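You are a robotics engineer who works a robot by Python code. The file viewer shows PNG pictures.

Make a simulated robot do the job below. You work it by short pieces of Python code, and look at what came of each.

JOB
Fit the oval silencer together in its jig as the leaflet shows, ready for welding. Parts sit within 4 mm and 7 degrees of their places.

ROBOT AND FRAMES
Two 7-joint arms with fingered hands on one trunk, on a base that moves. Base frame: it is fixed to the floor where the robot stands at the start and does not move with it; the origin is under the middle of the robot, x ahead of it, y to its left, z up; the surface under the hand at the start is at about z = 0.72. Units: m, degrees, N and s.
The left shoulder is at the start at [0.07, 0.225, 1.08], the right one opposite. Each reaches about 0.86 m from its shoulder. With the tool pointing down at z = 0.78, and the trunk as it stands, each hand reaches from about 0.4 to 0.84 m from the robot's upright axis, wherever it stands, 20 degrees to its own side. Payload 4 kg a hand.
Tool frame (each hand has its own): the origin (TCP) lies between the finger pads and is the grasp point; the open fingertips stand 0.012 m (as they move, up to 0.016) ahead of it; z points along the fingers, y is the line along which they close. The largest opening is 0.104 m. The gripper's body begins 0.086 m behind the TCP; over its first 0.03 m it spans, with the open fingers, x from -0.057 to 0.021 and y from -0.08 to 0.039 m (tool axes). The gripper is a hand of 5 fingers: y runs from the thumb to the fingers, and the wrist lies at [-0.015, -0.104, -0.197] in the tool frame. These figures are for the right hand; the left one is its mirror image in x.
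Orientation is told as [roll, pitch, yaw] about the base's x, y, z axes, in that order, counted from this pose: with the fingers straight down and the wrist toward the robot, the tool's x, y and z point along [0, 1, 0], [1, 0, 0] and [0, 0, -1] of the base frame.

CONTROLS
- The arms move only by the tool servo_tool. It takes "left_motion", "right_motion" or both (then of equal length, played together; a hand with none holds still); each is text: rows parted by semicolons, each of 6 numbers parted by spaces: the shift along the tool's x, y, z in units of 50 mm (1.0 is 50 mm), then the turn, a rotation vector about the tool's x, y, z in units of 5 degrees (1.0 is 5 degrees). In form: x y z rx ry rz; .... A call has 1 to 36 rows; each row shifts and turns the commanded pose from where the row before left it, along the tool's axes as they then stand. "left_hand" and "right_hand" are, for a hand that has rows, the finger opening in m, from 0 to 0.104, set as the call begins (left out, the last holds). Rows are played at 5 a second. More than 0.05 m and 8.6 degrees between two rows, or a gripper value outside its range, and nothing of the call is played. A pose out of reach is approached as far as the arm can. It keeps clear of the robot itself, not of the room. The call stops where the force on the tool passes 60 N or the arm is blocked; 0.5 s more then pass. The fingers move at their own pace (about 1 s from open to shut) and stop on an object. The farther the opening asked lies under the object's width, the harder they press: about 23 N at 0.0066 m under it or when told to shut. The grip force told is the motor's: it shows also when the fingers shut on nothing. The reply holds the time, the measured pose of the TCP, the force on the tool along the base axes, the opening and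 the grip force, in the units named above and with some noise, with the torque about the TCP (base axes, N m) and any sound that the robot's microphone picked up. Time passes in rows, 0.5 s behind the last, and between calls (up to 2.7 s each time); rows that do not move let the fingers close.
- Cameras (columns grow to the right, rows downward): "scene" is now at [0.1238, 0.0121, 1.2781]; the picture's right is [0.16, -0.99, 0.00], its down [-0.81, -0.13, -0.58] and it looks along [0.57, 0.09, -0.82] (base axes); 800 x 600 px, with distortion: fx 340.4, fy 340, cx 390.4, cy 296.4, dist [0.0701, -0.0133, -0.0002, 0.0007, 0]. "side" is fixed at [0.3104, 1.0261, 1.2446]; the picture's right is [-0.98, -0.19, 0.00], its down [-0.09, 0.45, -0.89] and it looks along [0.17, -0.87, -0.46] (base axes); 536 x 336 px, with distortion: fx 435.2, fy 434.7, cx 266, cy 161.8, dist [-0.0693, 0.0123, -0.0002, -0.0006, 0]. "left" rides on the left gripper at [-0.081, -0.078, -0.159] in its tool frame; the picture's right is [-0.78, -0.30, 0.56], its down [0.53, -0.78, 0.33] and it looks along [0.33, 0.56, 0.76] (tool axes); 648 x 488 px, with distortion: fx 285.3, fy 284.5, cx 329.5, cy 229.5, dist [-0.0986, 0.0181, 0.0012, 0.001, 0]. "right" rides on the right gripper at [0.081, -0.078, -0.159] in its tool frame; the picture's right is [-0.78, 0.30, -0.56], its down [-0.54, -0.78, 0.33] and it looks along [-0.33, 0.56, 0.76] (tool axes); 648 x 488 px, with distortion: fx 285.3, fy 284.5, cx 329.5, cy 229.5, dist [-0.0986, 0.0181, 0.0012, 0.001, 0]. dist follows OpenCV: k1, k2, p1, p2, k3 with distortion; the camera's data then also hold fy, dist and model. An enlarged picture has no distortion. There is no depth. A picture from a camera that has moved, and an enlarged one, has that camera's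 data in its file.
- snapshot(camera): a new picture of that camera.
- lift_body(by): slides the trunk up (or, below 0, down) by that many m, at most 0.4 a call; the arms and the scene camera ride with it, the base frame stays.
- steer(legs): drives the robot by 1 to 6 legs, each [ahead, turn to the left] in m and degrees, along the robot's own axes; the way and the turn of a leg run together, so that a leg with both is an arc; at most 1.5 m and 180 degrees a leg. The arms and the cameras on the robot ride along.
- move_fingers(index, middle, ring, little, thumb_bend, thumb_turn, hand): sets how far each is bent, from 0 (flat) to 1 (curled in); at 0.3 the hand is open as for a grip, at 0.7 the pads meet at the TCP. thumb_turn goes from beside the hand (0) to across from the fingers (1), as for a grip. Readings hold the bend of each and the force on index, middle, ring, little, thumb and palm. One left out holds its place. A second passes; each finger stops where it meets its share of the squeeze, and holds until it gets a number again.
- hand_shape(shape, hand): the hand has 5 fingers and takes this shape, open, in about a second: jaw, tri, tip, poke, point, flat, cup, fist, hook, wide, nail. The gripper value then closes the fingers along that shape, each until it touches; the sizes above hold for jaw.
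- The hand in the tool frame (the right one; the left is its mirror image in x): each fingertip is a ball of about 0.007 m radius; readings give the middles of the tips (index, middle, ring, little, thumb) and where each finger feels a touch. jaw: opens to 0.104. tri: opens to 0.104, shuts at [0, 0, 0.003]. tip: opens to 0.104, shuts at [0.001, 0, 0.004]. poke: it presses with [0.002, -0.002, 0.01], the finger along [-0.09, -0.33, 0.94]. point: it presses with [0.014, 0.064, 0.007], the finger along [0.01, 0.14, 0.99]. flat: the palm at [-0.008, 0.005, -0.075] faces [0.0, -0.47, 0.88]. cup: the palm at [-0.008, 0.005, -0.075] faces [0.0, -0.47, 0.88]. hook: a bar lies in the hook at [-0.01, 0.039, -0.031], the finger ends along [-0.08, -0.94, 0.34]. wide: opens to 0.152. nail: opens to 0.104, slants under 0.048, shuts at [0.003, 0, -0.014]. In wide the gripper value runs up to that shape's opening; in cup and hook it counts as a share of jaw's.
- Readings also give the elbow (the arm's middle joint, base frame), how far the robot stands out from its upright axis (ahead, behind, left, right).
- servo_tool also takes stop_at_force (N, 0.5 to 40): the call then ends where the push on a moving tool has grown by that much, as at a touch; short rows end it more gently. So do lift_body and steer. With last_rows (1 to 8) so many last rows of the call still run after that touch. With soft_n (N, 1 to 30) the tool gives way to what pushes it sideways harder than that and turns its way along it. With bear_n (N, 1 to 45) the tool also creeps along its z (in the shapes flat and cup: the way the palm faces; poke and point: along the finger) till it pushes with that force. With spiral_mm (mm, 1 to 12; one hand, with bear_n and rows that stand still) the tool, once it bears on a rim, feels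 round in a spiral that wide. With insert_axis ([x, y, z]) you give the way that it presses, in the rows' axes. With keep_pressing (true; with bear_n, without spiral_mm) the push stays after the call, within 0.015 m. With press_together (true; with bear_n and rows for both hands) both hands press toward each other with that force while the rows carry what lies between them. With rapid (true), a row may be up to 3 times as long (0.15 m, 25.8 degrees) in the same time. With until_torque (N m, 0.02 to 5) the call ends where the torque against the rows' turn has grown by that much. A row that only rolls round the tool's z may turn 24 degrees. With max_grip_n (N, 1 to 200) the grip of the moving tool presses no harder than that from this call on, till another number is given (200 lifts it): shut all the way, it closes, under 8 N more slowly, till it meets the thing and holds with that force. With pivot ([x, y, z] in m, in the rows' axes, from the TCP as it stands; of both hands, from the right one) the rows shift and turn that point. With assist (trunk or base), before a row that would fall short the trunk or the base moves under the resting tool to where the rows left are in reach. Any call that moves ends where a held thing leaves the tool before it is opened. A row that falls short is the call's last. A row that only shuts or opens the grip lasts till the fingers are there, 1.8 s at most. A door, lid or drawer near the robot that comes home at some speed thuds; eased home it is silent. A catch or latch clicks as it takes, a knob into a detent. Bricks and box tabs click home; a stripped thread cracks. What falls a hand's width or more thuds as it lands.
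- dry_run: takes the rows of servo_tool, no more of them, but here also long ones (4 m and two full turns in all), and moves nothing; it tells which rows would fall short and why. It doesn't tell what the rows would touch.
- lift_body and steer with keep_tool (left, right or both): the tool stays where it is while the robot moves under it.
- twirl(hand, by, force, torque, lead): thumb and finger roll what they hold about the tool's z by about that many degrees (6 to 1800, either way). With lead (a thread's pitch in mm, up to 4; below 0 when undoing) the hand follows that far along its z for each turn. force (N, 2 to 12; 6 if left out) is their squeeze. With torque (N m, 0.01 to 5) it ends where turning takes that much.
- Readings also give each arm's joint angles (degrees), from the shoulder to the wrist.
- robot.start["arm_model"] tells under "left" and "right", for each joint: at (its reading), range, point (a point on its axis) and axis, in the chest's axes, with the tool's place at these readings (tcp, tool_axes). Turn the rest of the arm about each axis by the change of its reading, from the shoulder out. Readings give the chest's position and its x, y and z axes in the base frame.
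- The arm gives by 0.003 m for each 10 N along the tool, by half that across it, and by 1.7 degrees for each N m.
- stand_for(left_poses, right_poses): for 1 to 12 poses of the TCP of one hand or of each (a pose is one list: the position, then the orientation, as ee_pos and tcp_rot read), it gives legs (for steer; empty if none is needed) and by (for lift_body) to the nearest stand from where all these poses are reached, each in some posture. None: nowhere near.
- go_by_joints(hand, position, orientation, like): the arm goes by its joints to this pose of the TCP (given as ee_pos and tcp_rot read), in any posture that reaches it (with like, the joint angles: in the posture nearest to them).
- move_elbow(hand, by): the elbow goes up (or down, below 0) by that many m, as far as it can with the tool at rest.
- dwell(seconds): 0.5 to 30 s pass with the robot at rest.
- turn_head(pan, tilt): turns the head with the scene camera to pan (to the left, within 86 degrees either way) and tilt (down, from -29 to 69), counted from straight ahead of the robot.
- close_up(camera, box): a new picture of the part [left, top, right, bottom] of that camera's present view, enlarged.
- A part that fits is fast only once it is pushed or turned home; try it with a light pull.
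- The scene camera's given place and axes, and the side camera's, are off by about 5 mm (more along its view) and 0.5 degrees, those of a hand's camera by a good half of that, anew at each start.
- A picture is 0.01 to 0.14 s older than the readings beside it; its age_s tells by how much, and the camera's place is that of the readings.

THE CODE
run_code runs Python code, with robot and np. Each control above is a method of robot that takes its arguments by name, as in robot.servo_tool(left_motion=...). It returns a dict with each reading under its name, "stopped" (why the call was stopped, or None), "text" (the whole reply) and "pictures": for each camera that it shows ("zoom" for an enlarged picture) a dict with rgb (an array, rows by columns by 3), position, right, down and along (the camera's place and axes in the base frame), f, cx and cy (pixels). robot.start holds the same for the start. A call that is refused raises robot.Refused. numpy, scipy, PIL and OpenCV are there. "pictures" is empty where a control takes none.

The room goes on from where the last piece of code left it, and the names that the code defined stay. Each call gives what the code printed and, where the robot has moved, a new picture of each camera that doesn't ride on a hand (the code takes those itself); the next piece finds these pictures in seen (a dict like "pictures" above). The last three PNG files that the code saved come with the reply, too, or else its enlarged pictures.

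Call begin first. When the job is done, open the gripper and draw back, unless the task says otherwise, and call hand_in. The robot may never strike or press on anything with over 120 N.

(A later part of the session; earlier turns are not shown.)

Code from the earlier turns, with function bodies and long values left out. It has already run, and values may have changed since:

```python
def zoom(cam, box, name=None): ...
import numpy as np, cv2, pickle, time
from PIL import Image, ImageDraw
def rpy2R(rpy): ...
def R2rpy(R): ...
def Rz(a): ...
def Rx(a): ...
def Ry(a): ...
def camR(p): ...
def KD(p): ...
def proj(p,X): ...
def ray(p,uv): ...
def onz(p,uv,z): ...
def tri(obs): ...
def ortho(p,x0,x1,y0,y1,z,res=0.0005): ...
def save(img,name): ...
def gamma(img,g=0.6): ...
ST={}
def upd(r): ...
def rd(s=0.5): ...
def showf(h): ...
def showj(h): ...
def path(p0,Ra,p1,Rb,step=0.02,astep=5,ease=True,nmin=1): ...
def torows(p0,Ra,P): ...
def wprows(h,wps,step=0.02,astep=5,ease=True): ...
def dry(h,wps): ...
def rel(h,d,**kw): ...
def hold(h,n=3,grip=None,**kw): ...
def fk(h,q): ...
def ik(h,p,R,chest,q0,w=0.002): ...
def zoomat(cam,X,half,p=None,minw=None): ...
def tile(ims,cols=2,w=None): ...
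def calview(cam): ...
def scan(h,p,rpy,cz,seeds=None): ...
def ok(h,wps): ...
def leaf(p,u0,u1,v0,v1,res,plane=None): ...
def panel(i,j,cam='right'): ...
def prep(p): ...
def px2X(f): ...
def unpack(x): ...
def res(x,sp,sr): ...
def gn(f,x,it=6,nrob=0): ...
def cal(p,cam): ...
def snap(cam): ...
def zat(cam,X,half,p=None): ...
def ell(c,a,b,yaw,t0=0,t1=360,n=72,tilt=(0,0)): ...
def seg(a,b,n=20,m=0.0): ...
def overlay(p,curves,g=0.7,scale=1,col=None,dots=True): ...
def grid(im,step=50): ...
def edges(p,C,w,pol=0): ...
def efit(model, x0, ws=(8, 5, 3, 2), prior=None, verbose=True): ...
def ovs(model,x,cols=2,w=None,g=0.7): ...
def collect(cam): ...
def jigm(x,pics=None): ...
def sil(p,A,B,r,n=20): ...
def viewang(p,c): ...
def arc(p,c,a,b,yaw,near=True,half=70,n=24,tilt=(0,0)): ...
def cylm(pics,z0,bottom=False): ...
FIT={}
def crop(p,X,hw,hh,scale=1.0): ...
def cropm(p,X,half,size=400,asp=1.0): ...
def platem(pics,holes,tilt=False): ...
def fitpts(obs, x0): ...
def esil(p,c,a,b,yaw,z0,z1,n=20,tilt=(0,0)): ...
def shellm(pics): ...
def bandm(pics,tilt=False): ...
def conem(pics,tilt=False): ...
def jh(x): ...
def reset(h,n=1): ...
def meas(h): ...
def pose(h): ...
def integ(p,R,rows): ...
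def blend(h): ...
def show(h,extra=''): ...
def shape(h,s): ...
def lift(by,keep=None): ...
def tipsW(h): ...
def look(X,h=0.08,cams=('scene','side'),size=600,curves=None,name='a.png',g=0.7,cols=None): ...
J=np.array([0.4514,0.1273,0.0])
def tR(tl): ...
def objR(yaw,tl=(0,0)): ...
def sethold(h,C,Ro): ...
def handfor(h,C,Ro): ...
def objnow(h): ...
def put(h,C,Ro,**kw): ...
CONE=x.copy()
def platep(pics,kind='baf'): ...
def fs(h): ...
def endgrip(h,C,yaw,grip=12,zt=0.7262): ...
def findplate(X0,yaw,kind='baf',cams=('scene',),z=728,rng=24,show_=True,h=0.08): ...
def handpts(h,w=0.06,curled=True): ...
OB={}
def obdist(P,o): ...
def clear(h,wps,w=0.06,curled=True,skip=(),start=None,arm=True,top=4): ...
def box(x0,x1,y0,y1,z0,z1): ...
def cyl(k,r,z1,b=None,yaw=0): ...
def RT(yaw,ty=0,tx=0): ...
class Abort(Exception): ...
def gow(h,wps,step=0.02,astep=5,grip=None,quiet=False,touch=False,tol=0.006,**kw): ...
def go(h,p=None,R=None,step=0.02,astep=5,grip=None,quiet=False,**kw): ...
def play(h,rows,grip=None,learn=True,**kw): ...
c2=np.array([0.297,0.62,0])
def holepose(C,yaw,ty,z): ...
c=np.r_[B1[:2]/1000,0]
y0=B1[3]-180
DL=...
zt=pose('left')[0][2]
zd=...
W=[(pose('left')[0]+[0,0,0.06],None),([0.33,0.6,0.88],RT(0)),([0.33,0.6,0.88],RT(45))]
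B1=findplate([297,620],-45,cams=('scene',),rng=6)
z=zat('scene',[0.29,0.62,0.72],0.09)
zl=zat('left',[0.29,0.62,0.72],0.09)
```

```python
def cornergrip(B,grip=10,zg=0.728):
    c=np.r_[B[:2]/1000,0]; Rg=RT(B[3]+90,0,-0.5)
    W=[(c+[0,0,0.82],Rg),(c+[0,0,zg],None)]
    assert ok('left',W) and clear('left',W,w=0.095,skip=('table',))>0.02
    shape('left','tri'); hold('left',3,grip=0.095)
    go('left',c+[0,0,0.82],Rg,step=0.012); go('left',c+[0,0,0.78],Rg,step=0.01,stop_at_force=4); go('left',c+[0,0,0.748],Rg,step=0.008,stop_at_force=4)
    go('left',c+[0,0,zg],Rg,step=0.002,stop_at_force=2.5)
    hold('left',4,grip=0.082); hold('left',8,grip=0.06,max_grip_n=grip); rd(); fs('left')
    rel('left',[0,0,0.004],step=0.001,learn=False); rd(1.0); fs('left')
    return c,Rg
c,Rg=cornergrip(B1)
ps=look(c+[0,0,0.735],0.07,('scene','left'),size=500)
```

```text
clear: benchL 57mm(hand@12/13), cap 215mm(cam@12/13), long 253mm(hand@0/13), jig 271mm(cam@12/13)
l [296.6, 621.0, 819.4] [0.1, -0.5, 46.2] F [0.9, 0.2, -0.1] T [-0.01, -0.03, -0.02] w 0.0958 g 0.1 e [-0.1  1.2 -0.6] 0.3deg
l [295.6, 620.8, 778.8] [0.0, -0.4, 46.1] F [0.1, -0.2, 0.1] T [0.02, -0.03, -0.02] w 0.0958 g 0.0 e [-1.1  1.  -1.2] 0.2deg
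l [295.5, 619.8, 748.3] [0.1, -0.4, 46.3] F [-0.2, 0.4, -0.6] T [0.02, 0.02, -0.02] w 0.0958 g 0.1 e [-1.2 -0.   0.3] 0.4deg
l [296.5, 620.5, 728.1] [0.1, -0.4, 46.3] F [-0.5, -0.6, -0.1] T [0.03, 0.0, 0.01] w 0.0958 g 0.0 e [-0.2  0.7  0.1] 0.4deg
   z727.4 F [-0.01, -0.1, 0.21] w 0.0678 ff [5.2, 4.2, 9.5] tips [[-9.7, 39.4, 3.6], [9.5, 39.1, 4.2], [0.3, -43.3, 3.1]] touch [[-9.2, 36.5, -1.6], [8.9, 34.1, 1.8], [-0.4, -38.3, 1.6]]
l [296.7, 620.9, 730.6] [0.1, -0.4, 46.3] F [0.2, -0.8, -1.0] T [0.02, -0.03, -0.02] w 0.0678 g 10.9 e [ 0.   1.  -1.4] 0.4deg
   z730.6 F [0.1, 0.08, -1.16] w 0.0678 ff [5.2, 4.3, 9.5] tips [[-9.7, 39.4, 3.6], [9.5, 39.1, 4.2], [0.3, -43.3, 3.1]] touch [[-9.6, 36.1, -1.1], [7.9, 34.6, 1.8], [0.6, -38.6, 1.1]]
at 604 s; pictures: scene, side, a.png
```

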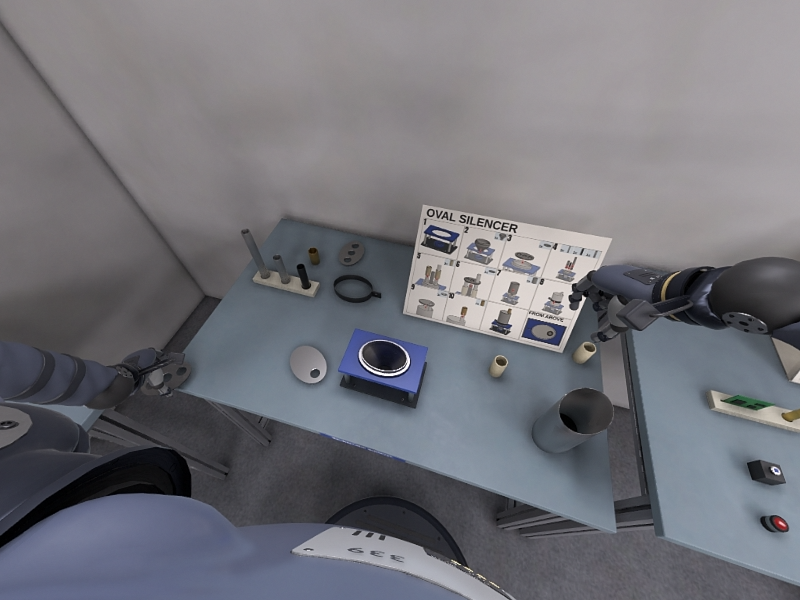

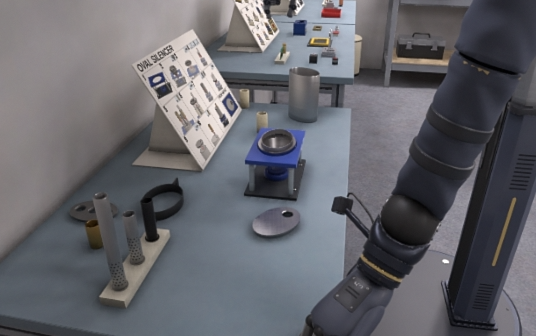

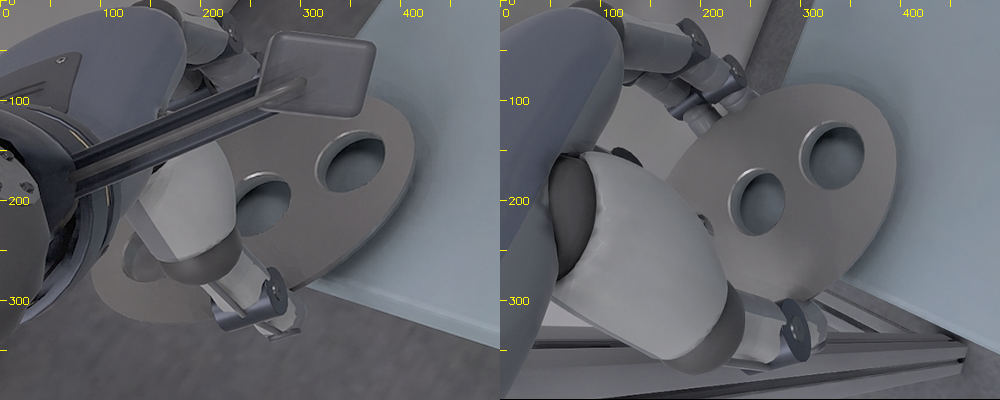

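```python
rel('left',[0,0,0.008],step=0.003,quiet=True); go('left',[0.36,0.55,0.745],None,step=0.008); fs('left')
go('right',[0.5,-0.2,1.17],RT(30),quiet=True)
go('left',[0.42,0.42,0.98],RT(20,0,-0.5),step=0.012,astep=3); showj('left')
lift(1.2-ST['chest position'][2]); rd(); show('left'); show('right'); showj('left')
W=[(J+[0,0,0.875],RT(0,0,-0.5))]
assert ok('left',W+[(J+[0,0,0.83],None)]); gow('left',W,step=0.012,astep=3); go('left',J+[0,0,0.86],None,step=0.005); rd(); fs('left'); showj('left')
def fitheld(h,model,x0,X,half,cams=('scene','side'),ws=(10,6,3,2),prior=None,size=560,extra=(),g=0.7):
    ps=[zat(c,X,half) for c in tuple(cams)+tuple(extra)]
    x=efit(model(ps[:len(cams)]),x0,ws=ws,prior=prior)
    cc=[cropm(q,X,half*1.2,size,0.8) for q in ps]; save(ovs(model(cc),x,len(cc),g=g),'a.png')
    global LAST; LAST=ps
    return x
p,R=pose('left')
x=fitheld('left',platep,np.r_[p*1000+[-1,0,0],90,0,0],p,0.06,extra=('left',))
```

```text
l [358.7, 549.7, 744.8] [0.1, -0.4, 46.3] F [0.4, 0.7, -1.3] T [0.02, 0.0, 0.01] w 0.0678 g 10.5 e [-1.3 -0.3 -0.2] 0.3deg
   z744.8 F [0.1, 0.08, -1.16] w 0.0678 ff [5.1, 4.2, 9.4] tips [[-9.7, 39.4, 3.6], [8.8, 38.0, 4.0], [0.3, -42.3, 3.5]] touch [[-8.4, 35.6, -0.6], [8.6, 33.6, 1.8], [-0.4, -37.9, 1.9]]
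l [418.7, 421.7, 980.1] [-0.2, -0.4, 20.1] F [-0.3, 0.5, -1.5] T [0.0, 0.0, 0.0] w 0.0677 g 9.8 e [-1.3  1.7  0.1] 0.2deg
left q [70.9, 91.1, -101.0, 125.0, 30.7, -51.3, 80.4] elbow [0.0804, 0.5558, 1.3121] chest [0.0005, -0.0003, 1.3191]
l [418.6, 420.7, 861.2] [-0.2, -0.3, 20.2] F [-0.5, 0.1, -1.6] T [-0.01, 0.0, 0.0] w 0.0677 g 9.8 
r [499.6, -198.0, 1051.1] [-0.1, 0.2, 29.8] F [-0.5, 0.1, -0.6] T [0.01, 0.01, -0.02] w 0.0456 g 0.0 
left q [70.6, 90.9, -101.1, 124.6, 30.4, -51.1, 80.7] elbow [0.0799, 0.5536, 1.1957] chest [0.0008, -0.0003, 1.2032]
l [450.3, 126.6, 874.6] [-0.2, -0.4, -0.1] F [-0.1, -0.1, -0.2] T [0.02, -0.02, -0.01] w 0.0677 g 9.9 e [-1.1 -0.7 -0.4] 0.2deg
l [451.3, 128.8, 859.2] [-0.2, -0.4, -0.1] F [-0.4, -0.4, -1.7] T [0.02, 0.03, 0.0] w 0.0677 g 10.4 e [-0.1  1.5 -0.8] 0.1deg
   z859.0 F [-0.14, -0.21, -1.11] w 0.0677 ff [4.9, 4.2, 9.0] tips [[-9.7, 39.4, 3.6], [8.8, 38.0, 4.0], [0.3, -42.3, 3.5]] touch [[-9.2, 35.7, -1.5], [7.9, 33.6, 3.2], [-0.1, -37.7, 1.0]]
left q [74.4, 44.8, -103.0, 127.4, 28.0, -78.2, 94.3] elbow [0.3068, 0.4443, 1.1283] chest [0.0005, 0.0002, 1.1979]
fit [449.85 126.45 861.54  90.48  -2.74  -1.84] | sc 32/72 0.26, sc 22/28 0.09, sc 10/28 0.15, sc 4/28 0.47, si 40/72 0.24, si 9/28 0.24, si 11/28 0.17, si 15/28 0.12
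at 626 s; pictures: scene, side, a.png
```

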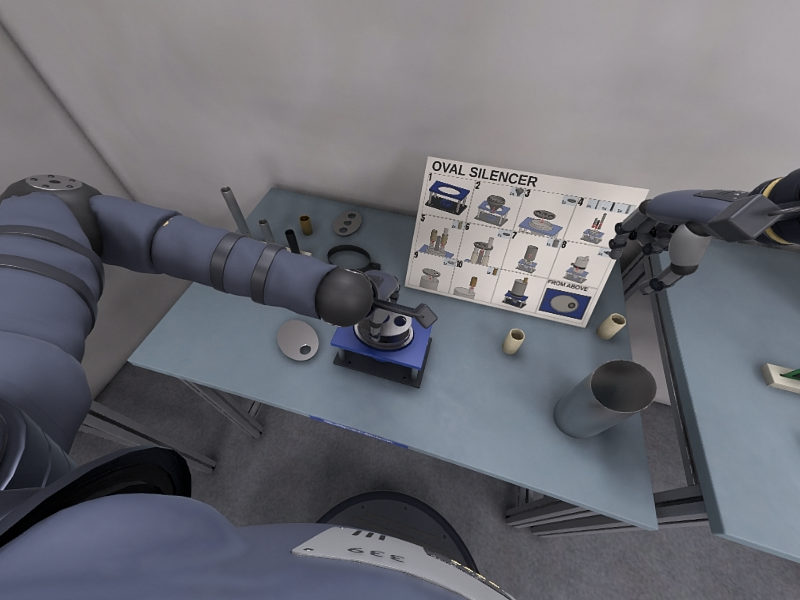

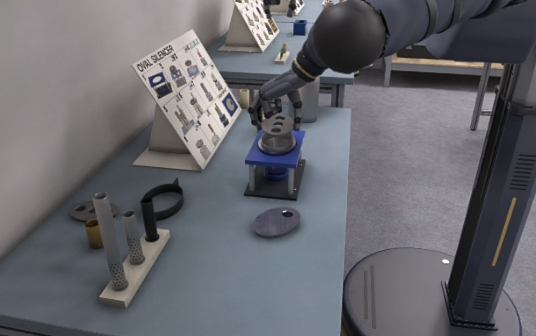

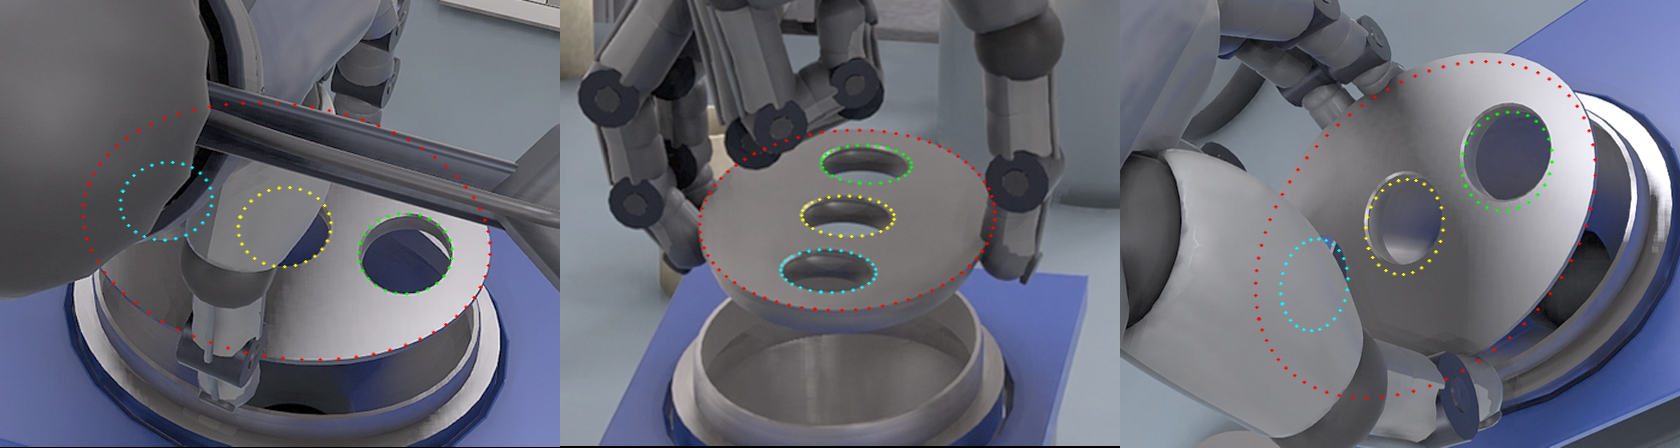

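```python
sethold('left',x[:3]/1000,objR(x[3],x[4:6]))
K=np.r_[CONE[:2]/1000,0]; ky=90.3
put('left',K+[0,0,0.855],objR(ky),step=0.003,astep=1); put('left',K+[0,0,0.840],objR(ky),step=0.003,stop_at_force=2.5); rd()
x=fitheld('left',platep,np.r_[K[:2]*1000,840,ky,0,0],K+[0,0,0.835],0.06,ws=(4,3,2))
sethold('left',x[:3]/1000,objR(x[3],x[4:6]))
put('left',K+[0,0,0.839],objR(ky),step=0.002)
put('left',K+[0,0,0.829],objR(ky),step=0.001,stop_at_force=3,touch=True); rd(); fs('left')
x=fitheld('left',platep,np.r_[K[:2]*1000,objnow('left')[0][2]*1000,ky,0,0],K+[0,0,0.83],0.06,ws=(6,4,3,2))
```

```text
in hand [-1.4 -1.5 -1.8]
l [453.1, 129.3, 851.5] [2.9, 1.1, -0.1] F [0.8, 0.1, -0.9] T [0.0, 0.0, -0.02] w 0.0677 g 10.0 e [ 0.1  0.9 -1.7] 0.4deg
l [454.1, 129.3, 837.1] [3.2, 1.2, -0.1] F [-0.2, -0.4, -1.3] T [0.01, 0.01, 0.0] w 0.0681 g 10.1 e [ 1.1  0.9 -1.1] 0.6deg
fit [452.48 126.94 840.15  90.3    0.28  -0.58] | sc 28/72 0.30, sc 20/28 0.14, sc 6/28 0.35, sc 0/28 -1.00, si 44/72 0.17, si 5/28 1.10, si 14/28 0.09, si 18/28 0.15
in hand [-1.5 -0.8 -2.2]
l [451.7, 127.3, 837.0] [2.3, 1.8, -0.2] F [-0.2, 0.5, -1.5] T [0.02, 0.01, -0.01] w 0.0683 g 10.1 e [-0.6 -1.2  0.2] 0.2deg
STOPPED stopped in row 5 (left hand): the force on the tool changed by as much as was asked; the c
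l [453.1, 129.3, 836.1] [2.3, 1.8, -0.2] F [1.4, -0.1, 0.4] T [-0.04, -0.03, 0.03] w 0.0683 g 10.1 e [0.8 0.8 9.3] 0.2deg
   z836.2 F [0.66, 0.01, 0.04] w 0.0683 ff [5.7, 5.1, 8.7] tips [[-9.7, 39.4, 3.6], [8.8, 38.0, 4.0], [0.3, -42.3, 3.5]] touch [[-8.6, 35.7, 1.0], [8.4, 33.4, 3.9], [0.0, -38.1, 0.5]]
fit [451.53 126.59 838.41  90.2   -0.28  -0.17] | sc 29/72 0.25, sc 21/28 0.16, sc 7/28 0.12, sc 1/28 1.06, si 48/72 0.15, si 9/28 0.38, si 12/28 0.08, si 19/28 0.08
at 632 s; pictures: scene, side, a.png
```

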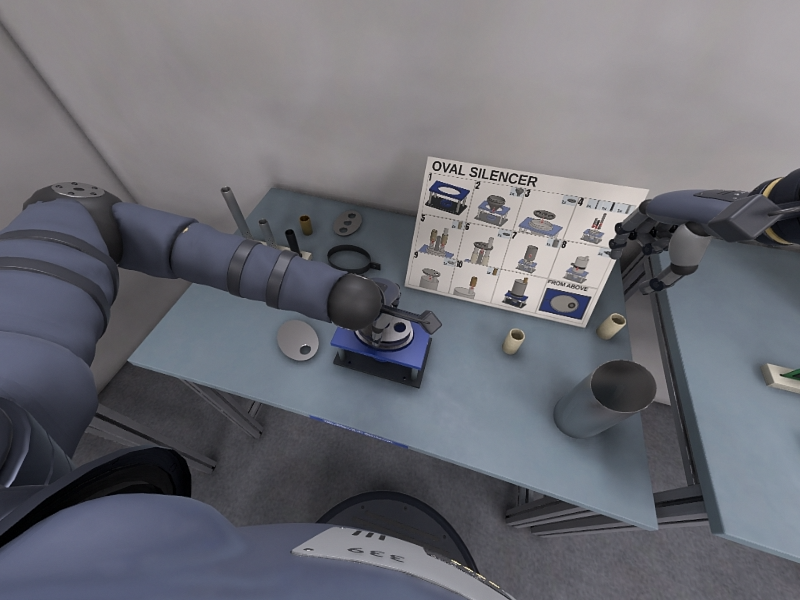

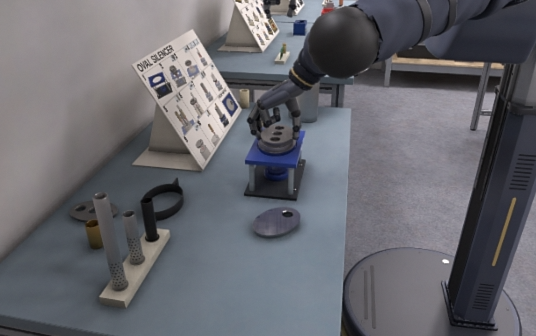

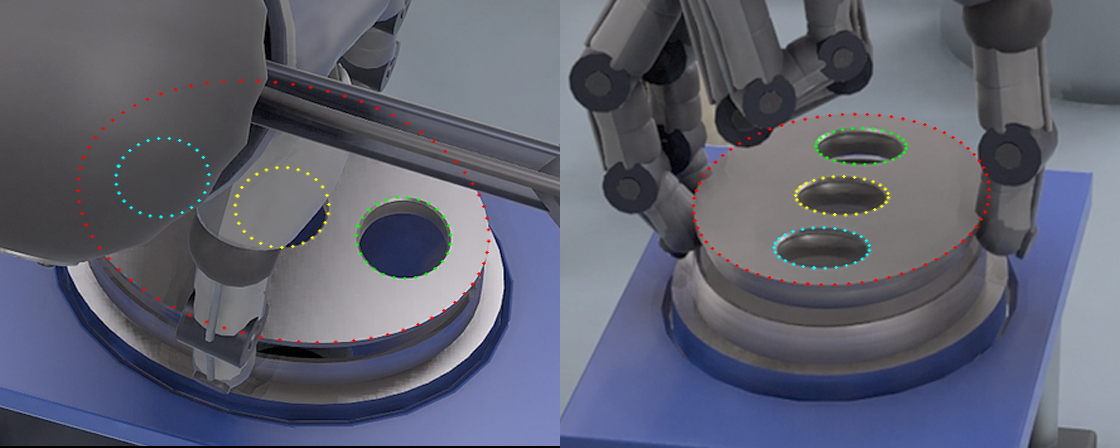

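```python
hold('left',5,max_grip_n=4); rd(); fs('left')
go('left',pose('left')[0]+[0,0,-0.004],None,step=0.0007,stop_at_force=5,touch=True,learn=False); rd(); fs('left')
x=fitheld('left',platep,x+[0,0,-2,0,0,0],K+[0,0,0.83],0.06,ws=(8,6,4,3,2))
for w in (0.074,0.078,0.086):
    hold('left',4,grip=w); fs('left')
rel('left',[0,0,0.04],step=0.008); go('left',[0.5,0.36,1.0],RT(0)); rd()
x=fitheld('left',platep,np.r_[K[:2]*1000,828.4,ky,0,0],K+[0,0,0.825],0.06,ws=(8,6,4,3,2))
```

```text
z836.1 F [0.78, -0.37, -0.02] w 0.0662 ff [3.1, 2.7, 4.1] tips [[-8.6, 39.0, 3.7], [8.8, 38.7, 3.5], [0.4, -43.9, 2.6]] touch [[-8.2, 34.6, 1.1], [7.6, 34.5, 2.8], [-0.9, -38.9, 1.3]]
l [452.6, 128.3, 831.4] [2.3, 1.7, -0.1] F [2.8, 0.1, 1.5] T [0.01, -0.08, -0.01] w 0.0701 g 4.0 e [ 0.3 -0.2 -0.7] 0.3deg
   z831.4 F [1.98, 0.12, 0.87] w 0.0688 ff [3.7, 2.6, 3.8] tips [[-9.3, 39.8, 3.5], [8.8, 38.7, 3.5], [0.0, -42.4, 3.0]] touch [[-8.1, 35.8, 0.0], [8.0, 35.1, 3.5], [0.3, -37.7, 2.3]]
fit [452.44 126.85 834.43  89.58  -0.07  -0.68] | sc 25/72 0.31, sc 20/28 0.15, sc 6/28 0.09, sc 0/28 -1.00, si 50/72 0.12, si 11/28 0.27, si 14/28 0.12, si 22/28 0.08
   z832.1 F [1.03, 0.38, 0.8] w 0.0727 ff [0.1, 0.2, 0.2] tips [[-8.9, 41.9, 3.0], [8.5, 42.8, 4.1], [0.3, -46.5, 2.8]] touch [[-8.1, 35.8, 0.0], [8.0, 35.1, 3.5], [0.3, -37.7, 2.3]]
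   z832.2 F [-0.08, -0.09, 0.07] w 0.0772 ff [0.0, 0.0, 0.0] tips [[-9.1, 46.7, 3.7], [9.5, 45.7, 4.4], [0.6, -46.7, 3.6]] touch [[-8.1, 35.8, 0.0], [8.0, 35.1, 3.5], [0.3, -37.7, 2.3]]
   z832.2 F [-0.07, -0.01, 0.03] w 0.085 ff [0.0, 0.0, 0.1] tips [[-8.6, 49.7, 3.6], [9.5, 50.4, 3.6], [0.3, -51.4, 3.4]] touch [[-8.1, 35.8, 0.0], [8.0, 35.1, 3.5], [0.3, -37.7, 2.3]]
l [451.0, 128.4, 872.3] [2.2, 1.9, -0.1] F [0.0, 0.0, -0.2] T [-0.02, -0.01, 0.01] w 0.085 g 0.1 e [-1.3 -0.1  0.2] 0.3deg
l [500.8, 360.1, 997.7] [0.1, 0.1, 0.0] F [-0.1, 0.2, 0.6] T [0.0, 0.01, 0.01] w 0.085 g 0.0 e [ 0.8  0.1 -2.3] 0.1deg
fit [450.62 127.16 828.53  90.88  -0.06   0.11] | sc 55/72 0.16, sc 22/28 0.12, sc 19/28 0.13, sc 20/28 0.12, si 56/72 0.30, si 9/28 0.34, si 9/28 0.46, si 9/28 0.27
at 646 s; pictures: scene, side, a.png
```

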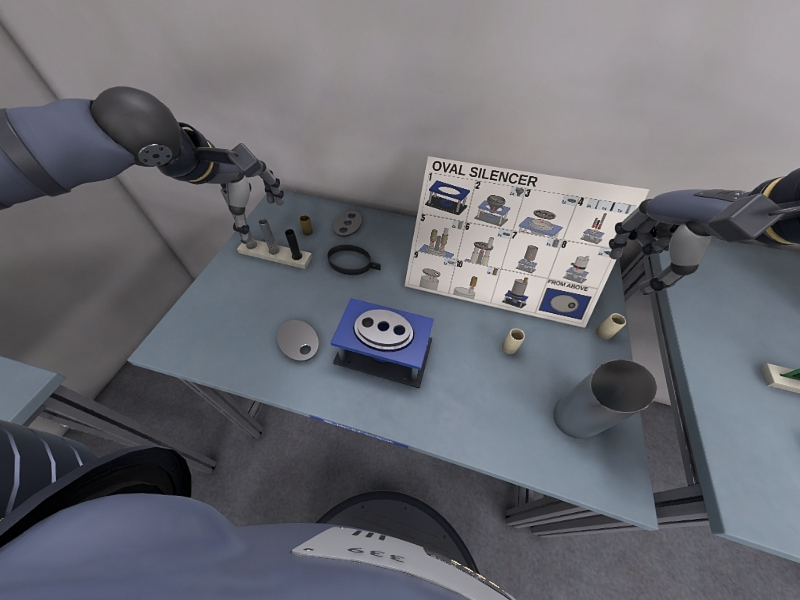

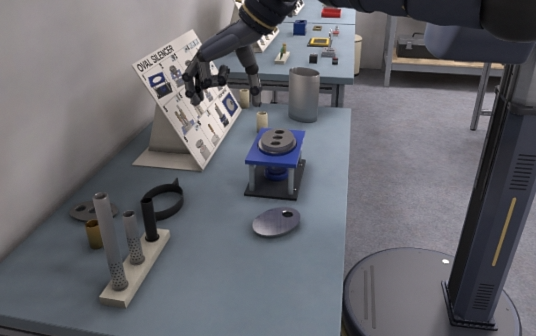

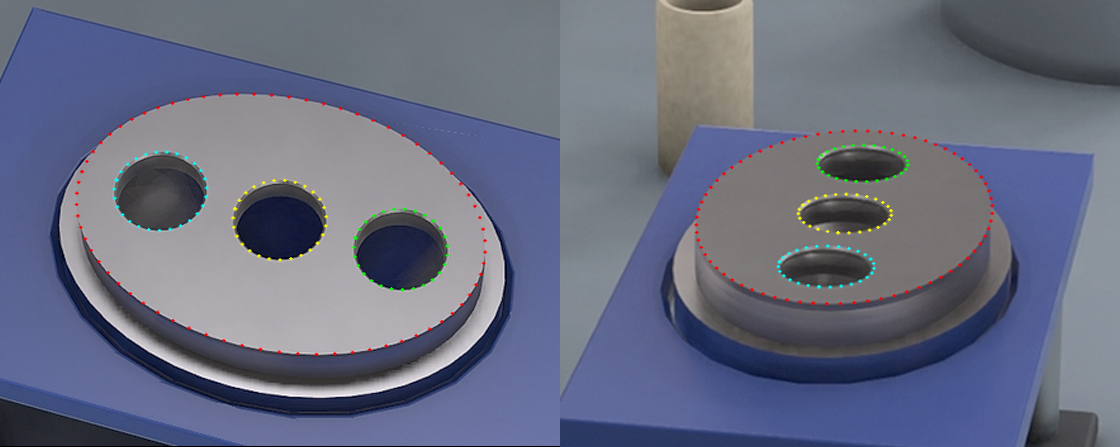

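```python
BAF=x.copy()
def hole(k): return np.r_[BAF[:2]/1000,0]+Rz(BAF[3])@[0.032*k,0,0]
print(hole(1),hole(0),hole(-1))
t=FIT['black']; c=np.r_[t[:2]/1000,0]
for yw in (0,-30,-60,-90):
    W=[(c+[0,0,0.95],RT(yw)),(c+[0,0,0.81],None)]; print(yw,ok('left',W),end=' '); clear('left',W,w=0.04,skip=('black',),top=3)
```

```text
[0.4501 0.1592 0.    ] [0.4506 0.1272 0.    ] [0.4511 0.0952 0.    ]
0 True clear: mid -2mm(hand@21/22), long 61mm(hand@21/22), brass 70mm(hand@21/22)
-30 True clear: mid 12mm(hand@21/22), long 56mm(hand@21/22), brass 71mm(hand@21/22)
-60 True clear: mid 18mm(hand@22/23), long 40mm(hand@22/23), brass 71mm(hand@22/23)
DRY: left hand would fall short: row 4, 5 (row 4: the arm is stretched; short by 0.011 m and 6.0 degrees; no clear posture reaches the last pose from here; it does with the base 0.1 m ahead and 0.0 to the left and the trunk moved by -0.15; it does with the tool turned by [21.0, -21.0, 0.0] degrees about the base axes; with assist the robot looks for a place from which the rows are in reach)
-90 False clear: mid 10mm(hand@28/29), long 39mm(hand@28/29), rack 75mm(hand@28/29)
at 646 s; pictures: scene, side
```

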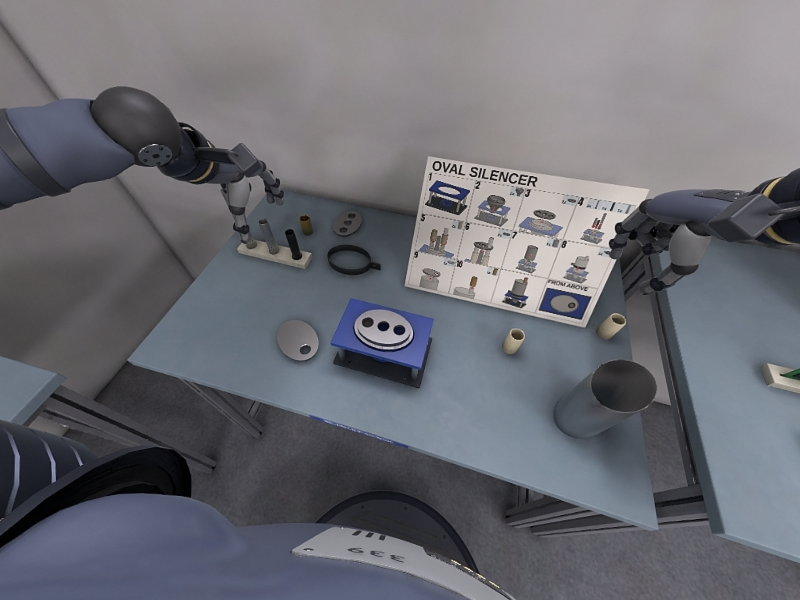

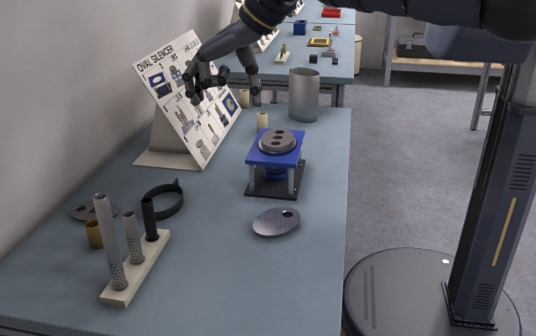

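```python
def topgrip(h,c,zg,yaw,skip,open_=0.042,grip=10,off=0.0012,zhi=0.96,ty=0):
    Rg=RT(yaw,ty); p=np.r_[c[:2],0]-Rg[:,1]*off
    W=[(p+[0,0,zhi],Rg),(p+[0,0,zg],None)]
    assert ok(h,W) and clear(h,W,w=open_,skip=skip,top=3)>0.008
    hold(h,4,grip=open_)
    go(h,p+[0,0,zhi],Rg,quiet=True); go(h,p+[0,0,(zhi+zg+0.04)/2],Rg,step=0.012,quiet=True); go(h,p+[0,0,zg+0.04],Rg,step=0.012,quiet=True)
    go(h,p+[0,0,zg],Rg,step=0.005,stop_at_force=3)
    hold(h,10,grip=0.0,max_grip_n=grip); rd(); fs(h)
    return p,Rg
pg,Rg=topgrip('left',c,0.811,-45,('black',))
go('left',pg+[0,0,0.84],None,step=0.003,stop_at_force=5); rd(); fs('left')
ps=look(c+[0,0,0.80],0.07,('scene','side','left'),size=500)
```

```text
clear: mid 23mm(hand@21/22), long 48mm(hand@21/22), brass 70mm(hand@21/22)
l [642.0, 422.7, 810.6] [0.2, -0.3, -45.1] F [0.1, 0.0, 0.7] T [-0.01, 0.01, 0.0] w 0.0426 g 0.1 e [ 1.   0.2 -0.4] 0.4deg
   z810.7 F [-0.33, -0.19, 0.73] w 0.0119 ff [6.2, 4.1, 10.5] tips [[-9.1, 12.0, 4.1], [8.6, 13.5, 2.4], [0.0, -16.3, 3.4]] touch [[-7.4, 8.4, 4.9], [7.2, 8.6, 2.9], [-0.1, -10.7, 2.3]]
l [642.0, 421.7, 840.7] [0.1, -0.2, -45.0] F [0.6, -0.5, -1.0] T [-0.02, 0.0, -0.02] w 0.0123 g 10.3 e [ 1.  -0.8  0.7] 0.2deg
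   z840.7 F [-0.04, -0.2, -0.98] w 0.0123 ff [6.6, 4.0, 10.5] tips [[-9.1, 12.0, 4.1], [9.1, 13.5, 3.4], [0.0, -16.3, 3.4]] touch [[-7.0, 8.5, 4.1], [7.0, 7.9, 4.4], [0.4, -10.5, 3.1]]
at 664 s; pictures: scene, side, a.png
```

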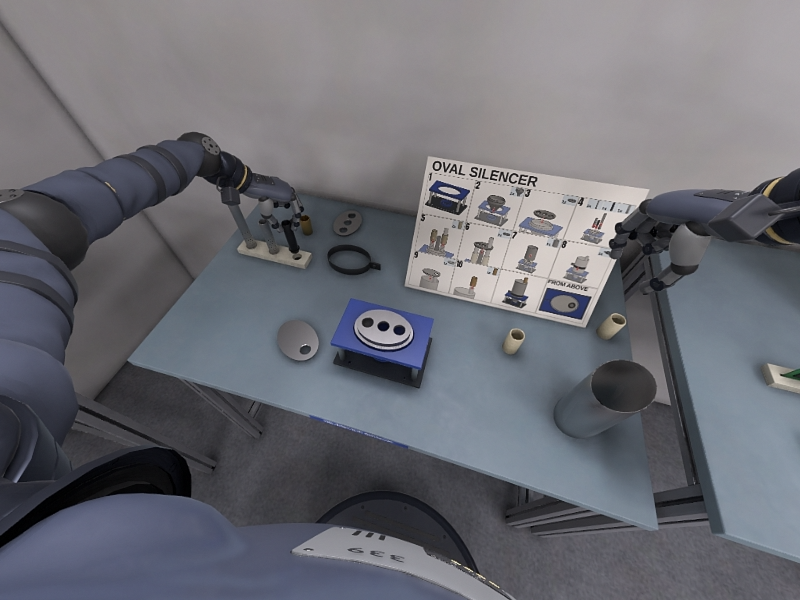

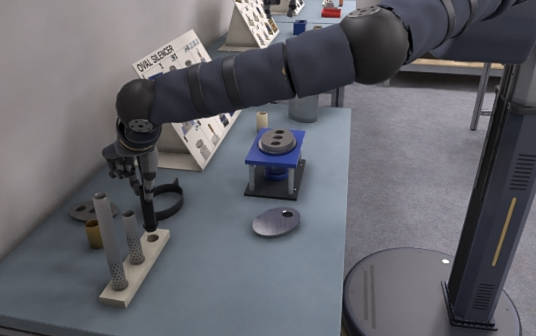

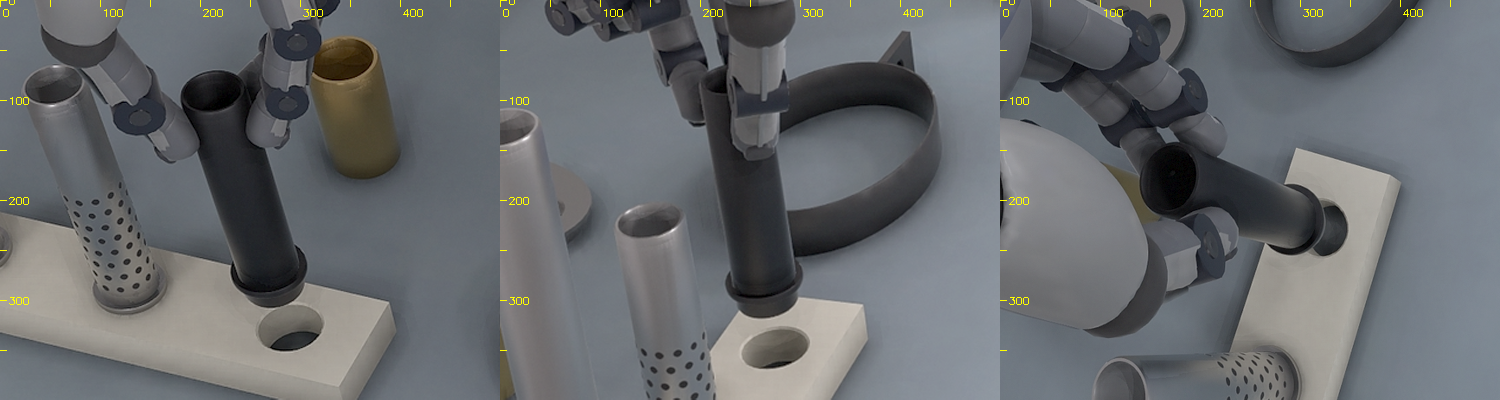

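```python
def tubem(L):
    def mk(pics):
        def m(x):   # x: collar-top centre, tilt
            C=x[:3]/1000; tl=x[3:5]; u=tR(tl)[:,2]; M=[]; rc,hc,hs=x[5:8]/1000 if len(x)>5 else TUBE
            for p in pics:
                M+=[(p,s) for s in sil(p,C+u*0.012,C+u*L,0.011,30)]
                M+=[(p,arc(p,C,rc,rc,0,True,110,tilt=tl)),(p,arc(p,C-u*hc,rc,rc,0,True,60,tilt=tl)),(p,arc(p,C-u*hs,0.0098,0.0098,0,True,50,tilt=tl))]
            return M
        return m
    return mk
TUBE=np.array([0.014,0.002,0.012])
W=[(pg+[0,0,0.94],None),(hole(0)+[0,0,0.94],RT(-45))]
assert ok('left',W); clear('left',W,w=0.02,skip=('black',)); del OB['black']
gow('left',W,step=0.012); go('left',hole(0)+[0,0,0.93],None,step=0.005); rd(); showj('left')
p,R=pose('left')
x=fitheld('left',tubem(0.05),np.r_[p*1000+[0,0,-70],0,0,14,2,12],p+[0,0,-0.06],0.045,ws=(12,8,5,3,2),g=0.5)
```

```text
clear: mid 34mm(hand@0/32), long 62mm(hand@0/32), brass 97mm(hand@0/32), rack 105mm(hand@0/32)
l [451.6, 126.5, 941.9] [-0.2, 0.2, -45.0] F [0.1, -0.3, -0.4] T [0.01, 0.01, 0.02] w 0.0114 g 10.1 e [ 1.  -0.7  1.9] 0.3deg
l [451.7, 126.3, 928.5] [-0.2, 0.2, -45.0] F [0.3, 0.3, -1.1] T [-0.02, -0.01, 0.02] w 0.0114 g 9.1 e [ 1.1 -0.9 -1.5] 0.2deg
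left q [80.5, 57.3, -94.6, 125.7, 59.8, -50.0, 32.3] elbow [0.2632, 0.4924, 1.1707] chest [0.001, 0.0012, 1.2023]
fit [450.13 126.44 857.95  -0.54   1.48  13.36   0.07  11.61] | sc 21/30 0.19, sc 23/30 0.25, sc 13/24 0.29, sc 9/24 0.19, sc 18/24 0.14, si 4/30 1.01, si 8/30 0.88, si 13/24 0.44, si 11/24 0.29, si 14/24 0.20
at 675 s; pictures: scene, side, a.png
```

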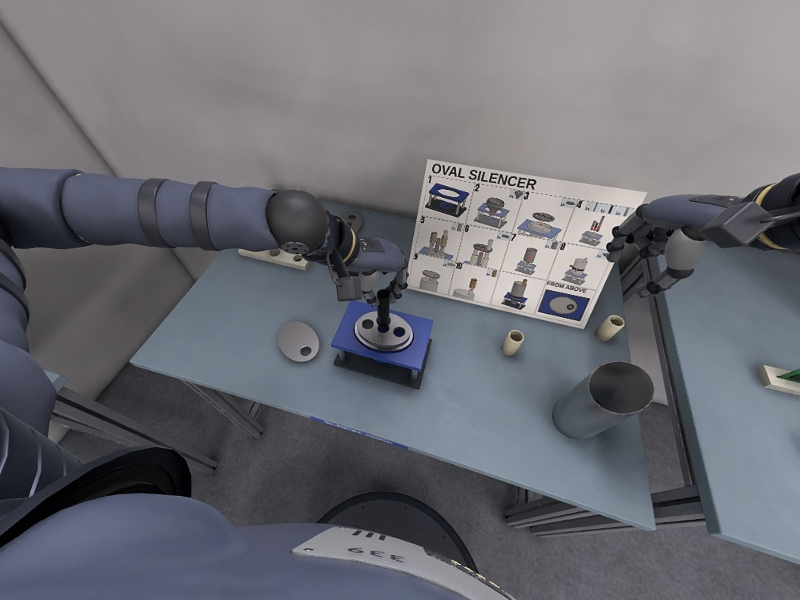

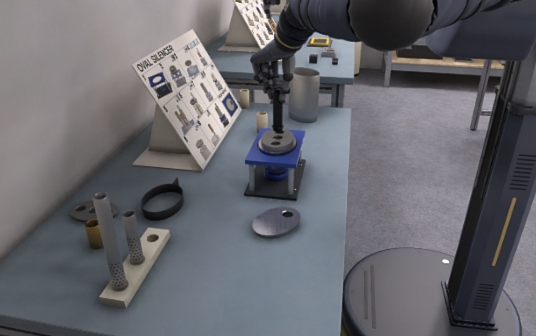

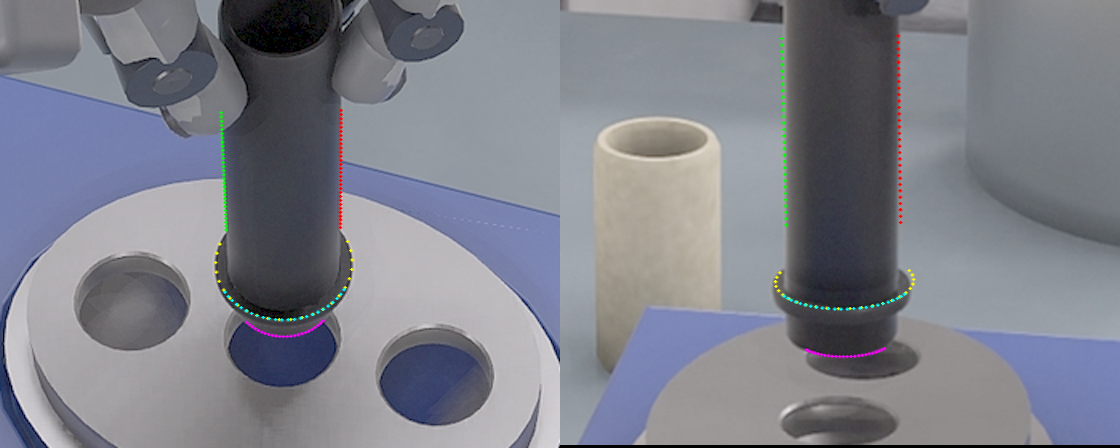

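```python
def tubem(L,L0=0.012):
    def mk(pics):
        def m(x):   # collar-top centre, tilt, radius
            C=x[:3]/1000; tl=x[3:5]; u=tR(tl)[:,2]; M=[]; r=x[5]/1000
            for p in pics:
                M+=[(p,s) for s in sil(p,C+u*L0,C+u*L,r,30)]
                M+=[(p,s) for s in sil(p,C-u*0.0045,C-u*0.009,r,6)]
                M+=[(p,arc(p,C-u*0.002,0.0134,0.0134,0,True,85,tilt=tl)),(p,arc(p,C-u*0.012,0.0097,0.0097,0,True,50,tilt=tl))]
            return M
        return m
    return mk
PR=[50,50,50,20,20,0.3]
x=fitheld('left',tubem(0.055),np.r_[x[:2],858.5,x[3],2.5,10.9],p+[0,0,-0.06],0.045,ws=(5,4,3,2),g=0.5,prior=PR)
sethold('left',x[:3]/1000,objR(0,x[3:5]))
put('left',hole(0)+[0,0,0.853],objR(0),step=0.002,astep=1); put('left',hole(0)+[0,0,0.845],objR(0),step=0.002,stop_at_force=2.5); rd()
x=fitheld('left',tubem(0.055),np.r_[hole(0)[:2]*1000,845,0,0,10.9],hole(0)+[0,0,0.855],0.045,ws=(5,4,3,2),g=0.5,prior=PR)
```

```text
fit [449.95 126.39 858.26  -0.54   1.47  10.86] | sc 14/30 0.32, sc 20/30 0.12, sc 2/6 0.70, sc 4/6 0.77, sc 21/24 0.37, sc 20/24 0.29, si 6/30 0.66, si 16/30 0.47, si 0/6 -1.00, si 0/6 -1.00, si 3/24 0.64, si 15/24 0.23
in hand [-1.   0.  71.6]
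l [452.3, 126.2, 925.2] [1.5, -0.3, -45.0] F [0.2, -0.4, -1.3] T [-0.05, -0.01, -0.01] w 0.0123 g 9.9 e [ 2.8 -1.   0.6] 0.3deg
l [451.2, 127.7, 917.8] [1.5, -0.5, -45.0] F [-0.1, -0.5, -1.9] T [0.03, 0.01, -0.01] w 0.0121 g 9.8 e [1.7 0.5 1.2] 0.2deg
fit [450.73 127.27 845.16   0.45   0.03  10.87] | sc 26/30 0.08, sc 18/30 0.09, sc 5/6 0.54, sc 2/6 1.04, sc 21/24 0.24, sc 18/24 0.34, si 13/30 0.39, si 14/30 0.29, si 0/6 -1.00, si 0/6 -1.00, si 7/24 0.73, si 19/24 0.23
at 678 s; pictures: scene, side, a.png
```

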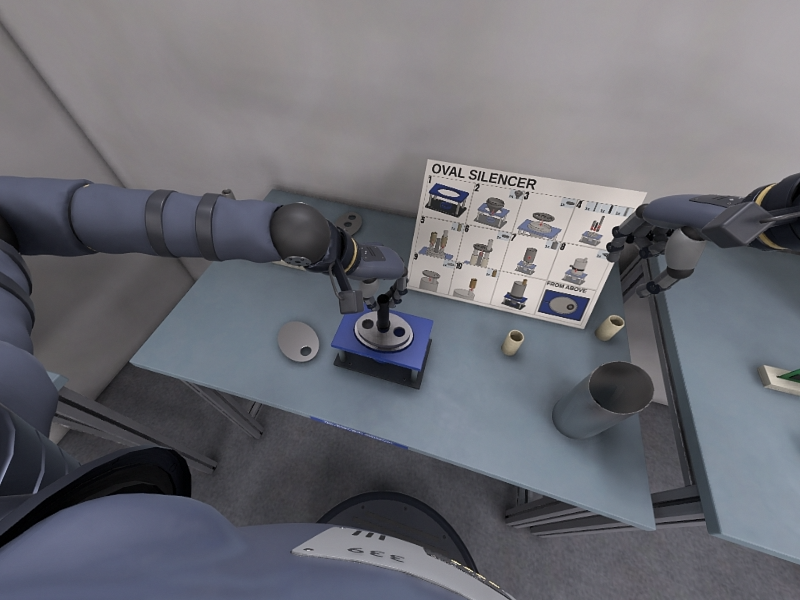

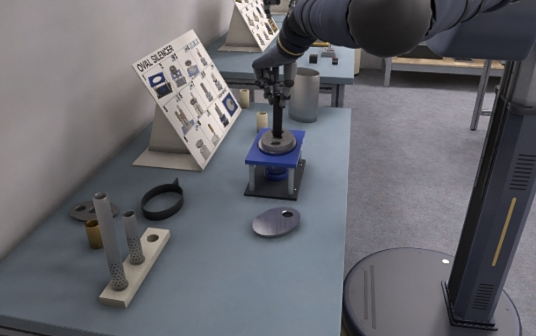

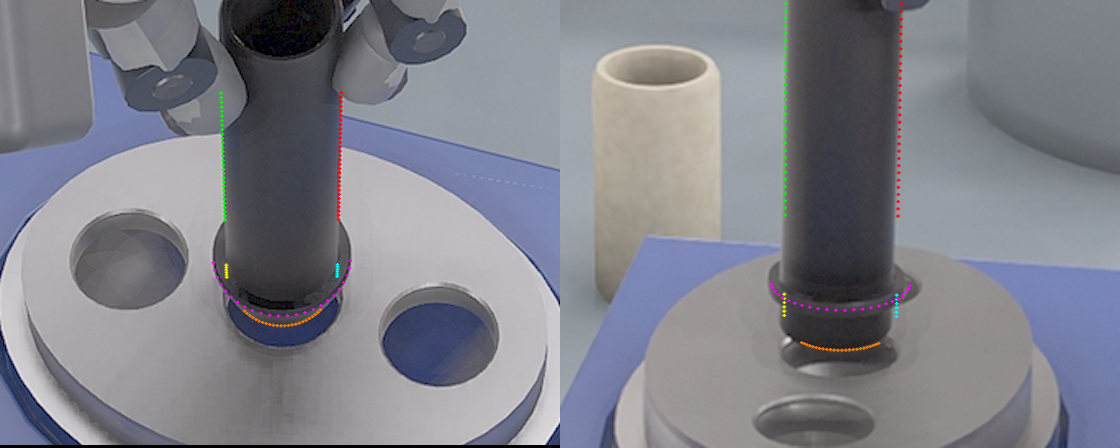

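```python
def tubem(L,L0=0.012,seated=False):
    def mk(pics):
        def m(x):   # collar-top centre, tilt, radius, dz of the arcs in the first view
            C=x[:3]/1000; tl=x[3:5]; u=tR(tl)[:,2]; M=[]; r=x[5]/1000
            for i,p in enumerate(pics):
                M+=[(p,s) for s in sil(p,C+u*L0,C+u*L,r,40)]
                dz=u*(x[6]/1000 if i==0 else 0)
                M+=[(p,arc(p,C-u*0.002+dz,0.0134,0.0134,0,True,85,n=12,tilt=tl))]
                if not seated: M+=[(p,arc(p,C-u*0.012+dz,0.0097,0.0097,0,True,50,n=8,tilt=tl))]
            return M
        return m
    return mk
PR=[50,50,50,20,20,0.3,3]
put('left',hole(0)+[0,0,0.828],objR(0),step=0.001,stop_at_force=3,touch=True); rd(); fs('left'); zc=objnow('left')[0][2]; print(zc)
if zc<0.8325:
    hold('left',3,max_grip_n=3); hold('left',5,grip=0.024); hold('left',4,grip=0.04); rel('left',[0,0,0.05],step=0.008); go('left',[0.55,0.35,1.0],RT(-30)); rd()
x=fitheld('left',tubem(0.075,seated=True),np.r_[hole(0)[:2]*1000,830.5,0,0,10.9,0],hole(0)+[0,0,0.865],0.055,ws=(8,6,4,3,2),g=0.5,prior=PR)
```

```text
STOPPED stopped in row 18 (left hand): the force on the tool changed by as much as was asked; the 
l [450.5, 125.8, 904.7] [1.6, -0.2, -45.1] F [0.4, -0.4, 0.9] T [-0.01, 0.0, 0.01] w 0.0121 g 10.0 e [ 1.  -1.4  5.1] 0.5deg
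   z904.7 F [0.22, 0.04, 0.82] w 0.0123 ff [7.9, 3.3, 10.3] tips [[-9.1, 12.0, 4.1], [9.1, 13.5, 3.4], [-0.2, -16.7, 2.6]] touch [[-6.6, 8.0, 3.9], [6.0, 7.7, 2.7], [-0.6, -11.1, 2.8]]
0.8330894227224253
fit [450.47 127.22 830.82   0.29   0.13  10.87   0.12] | sc 27/40 0.26, sc 22/40 0.20, sc 10/12 0.09, si 20/40 0.49, si 22/40 0.40, si 9/12 0.11
at 683 s; pictures: scene, side, a.png
```

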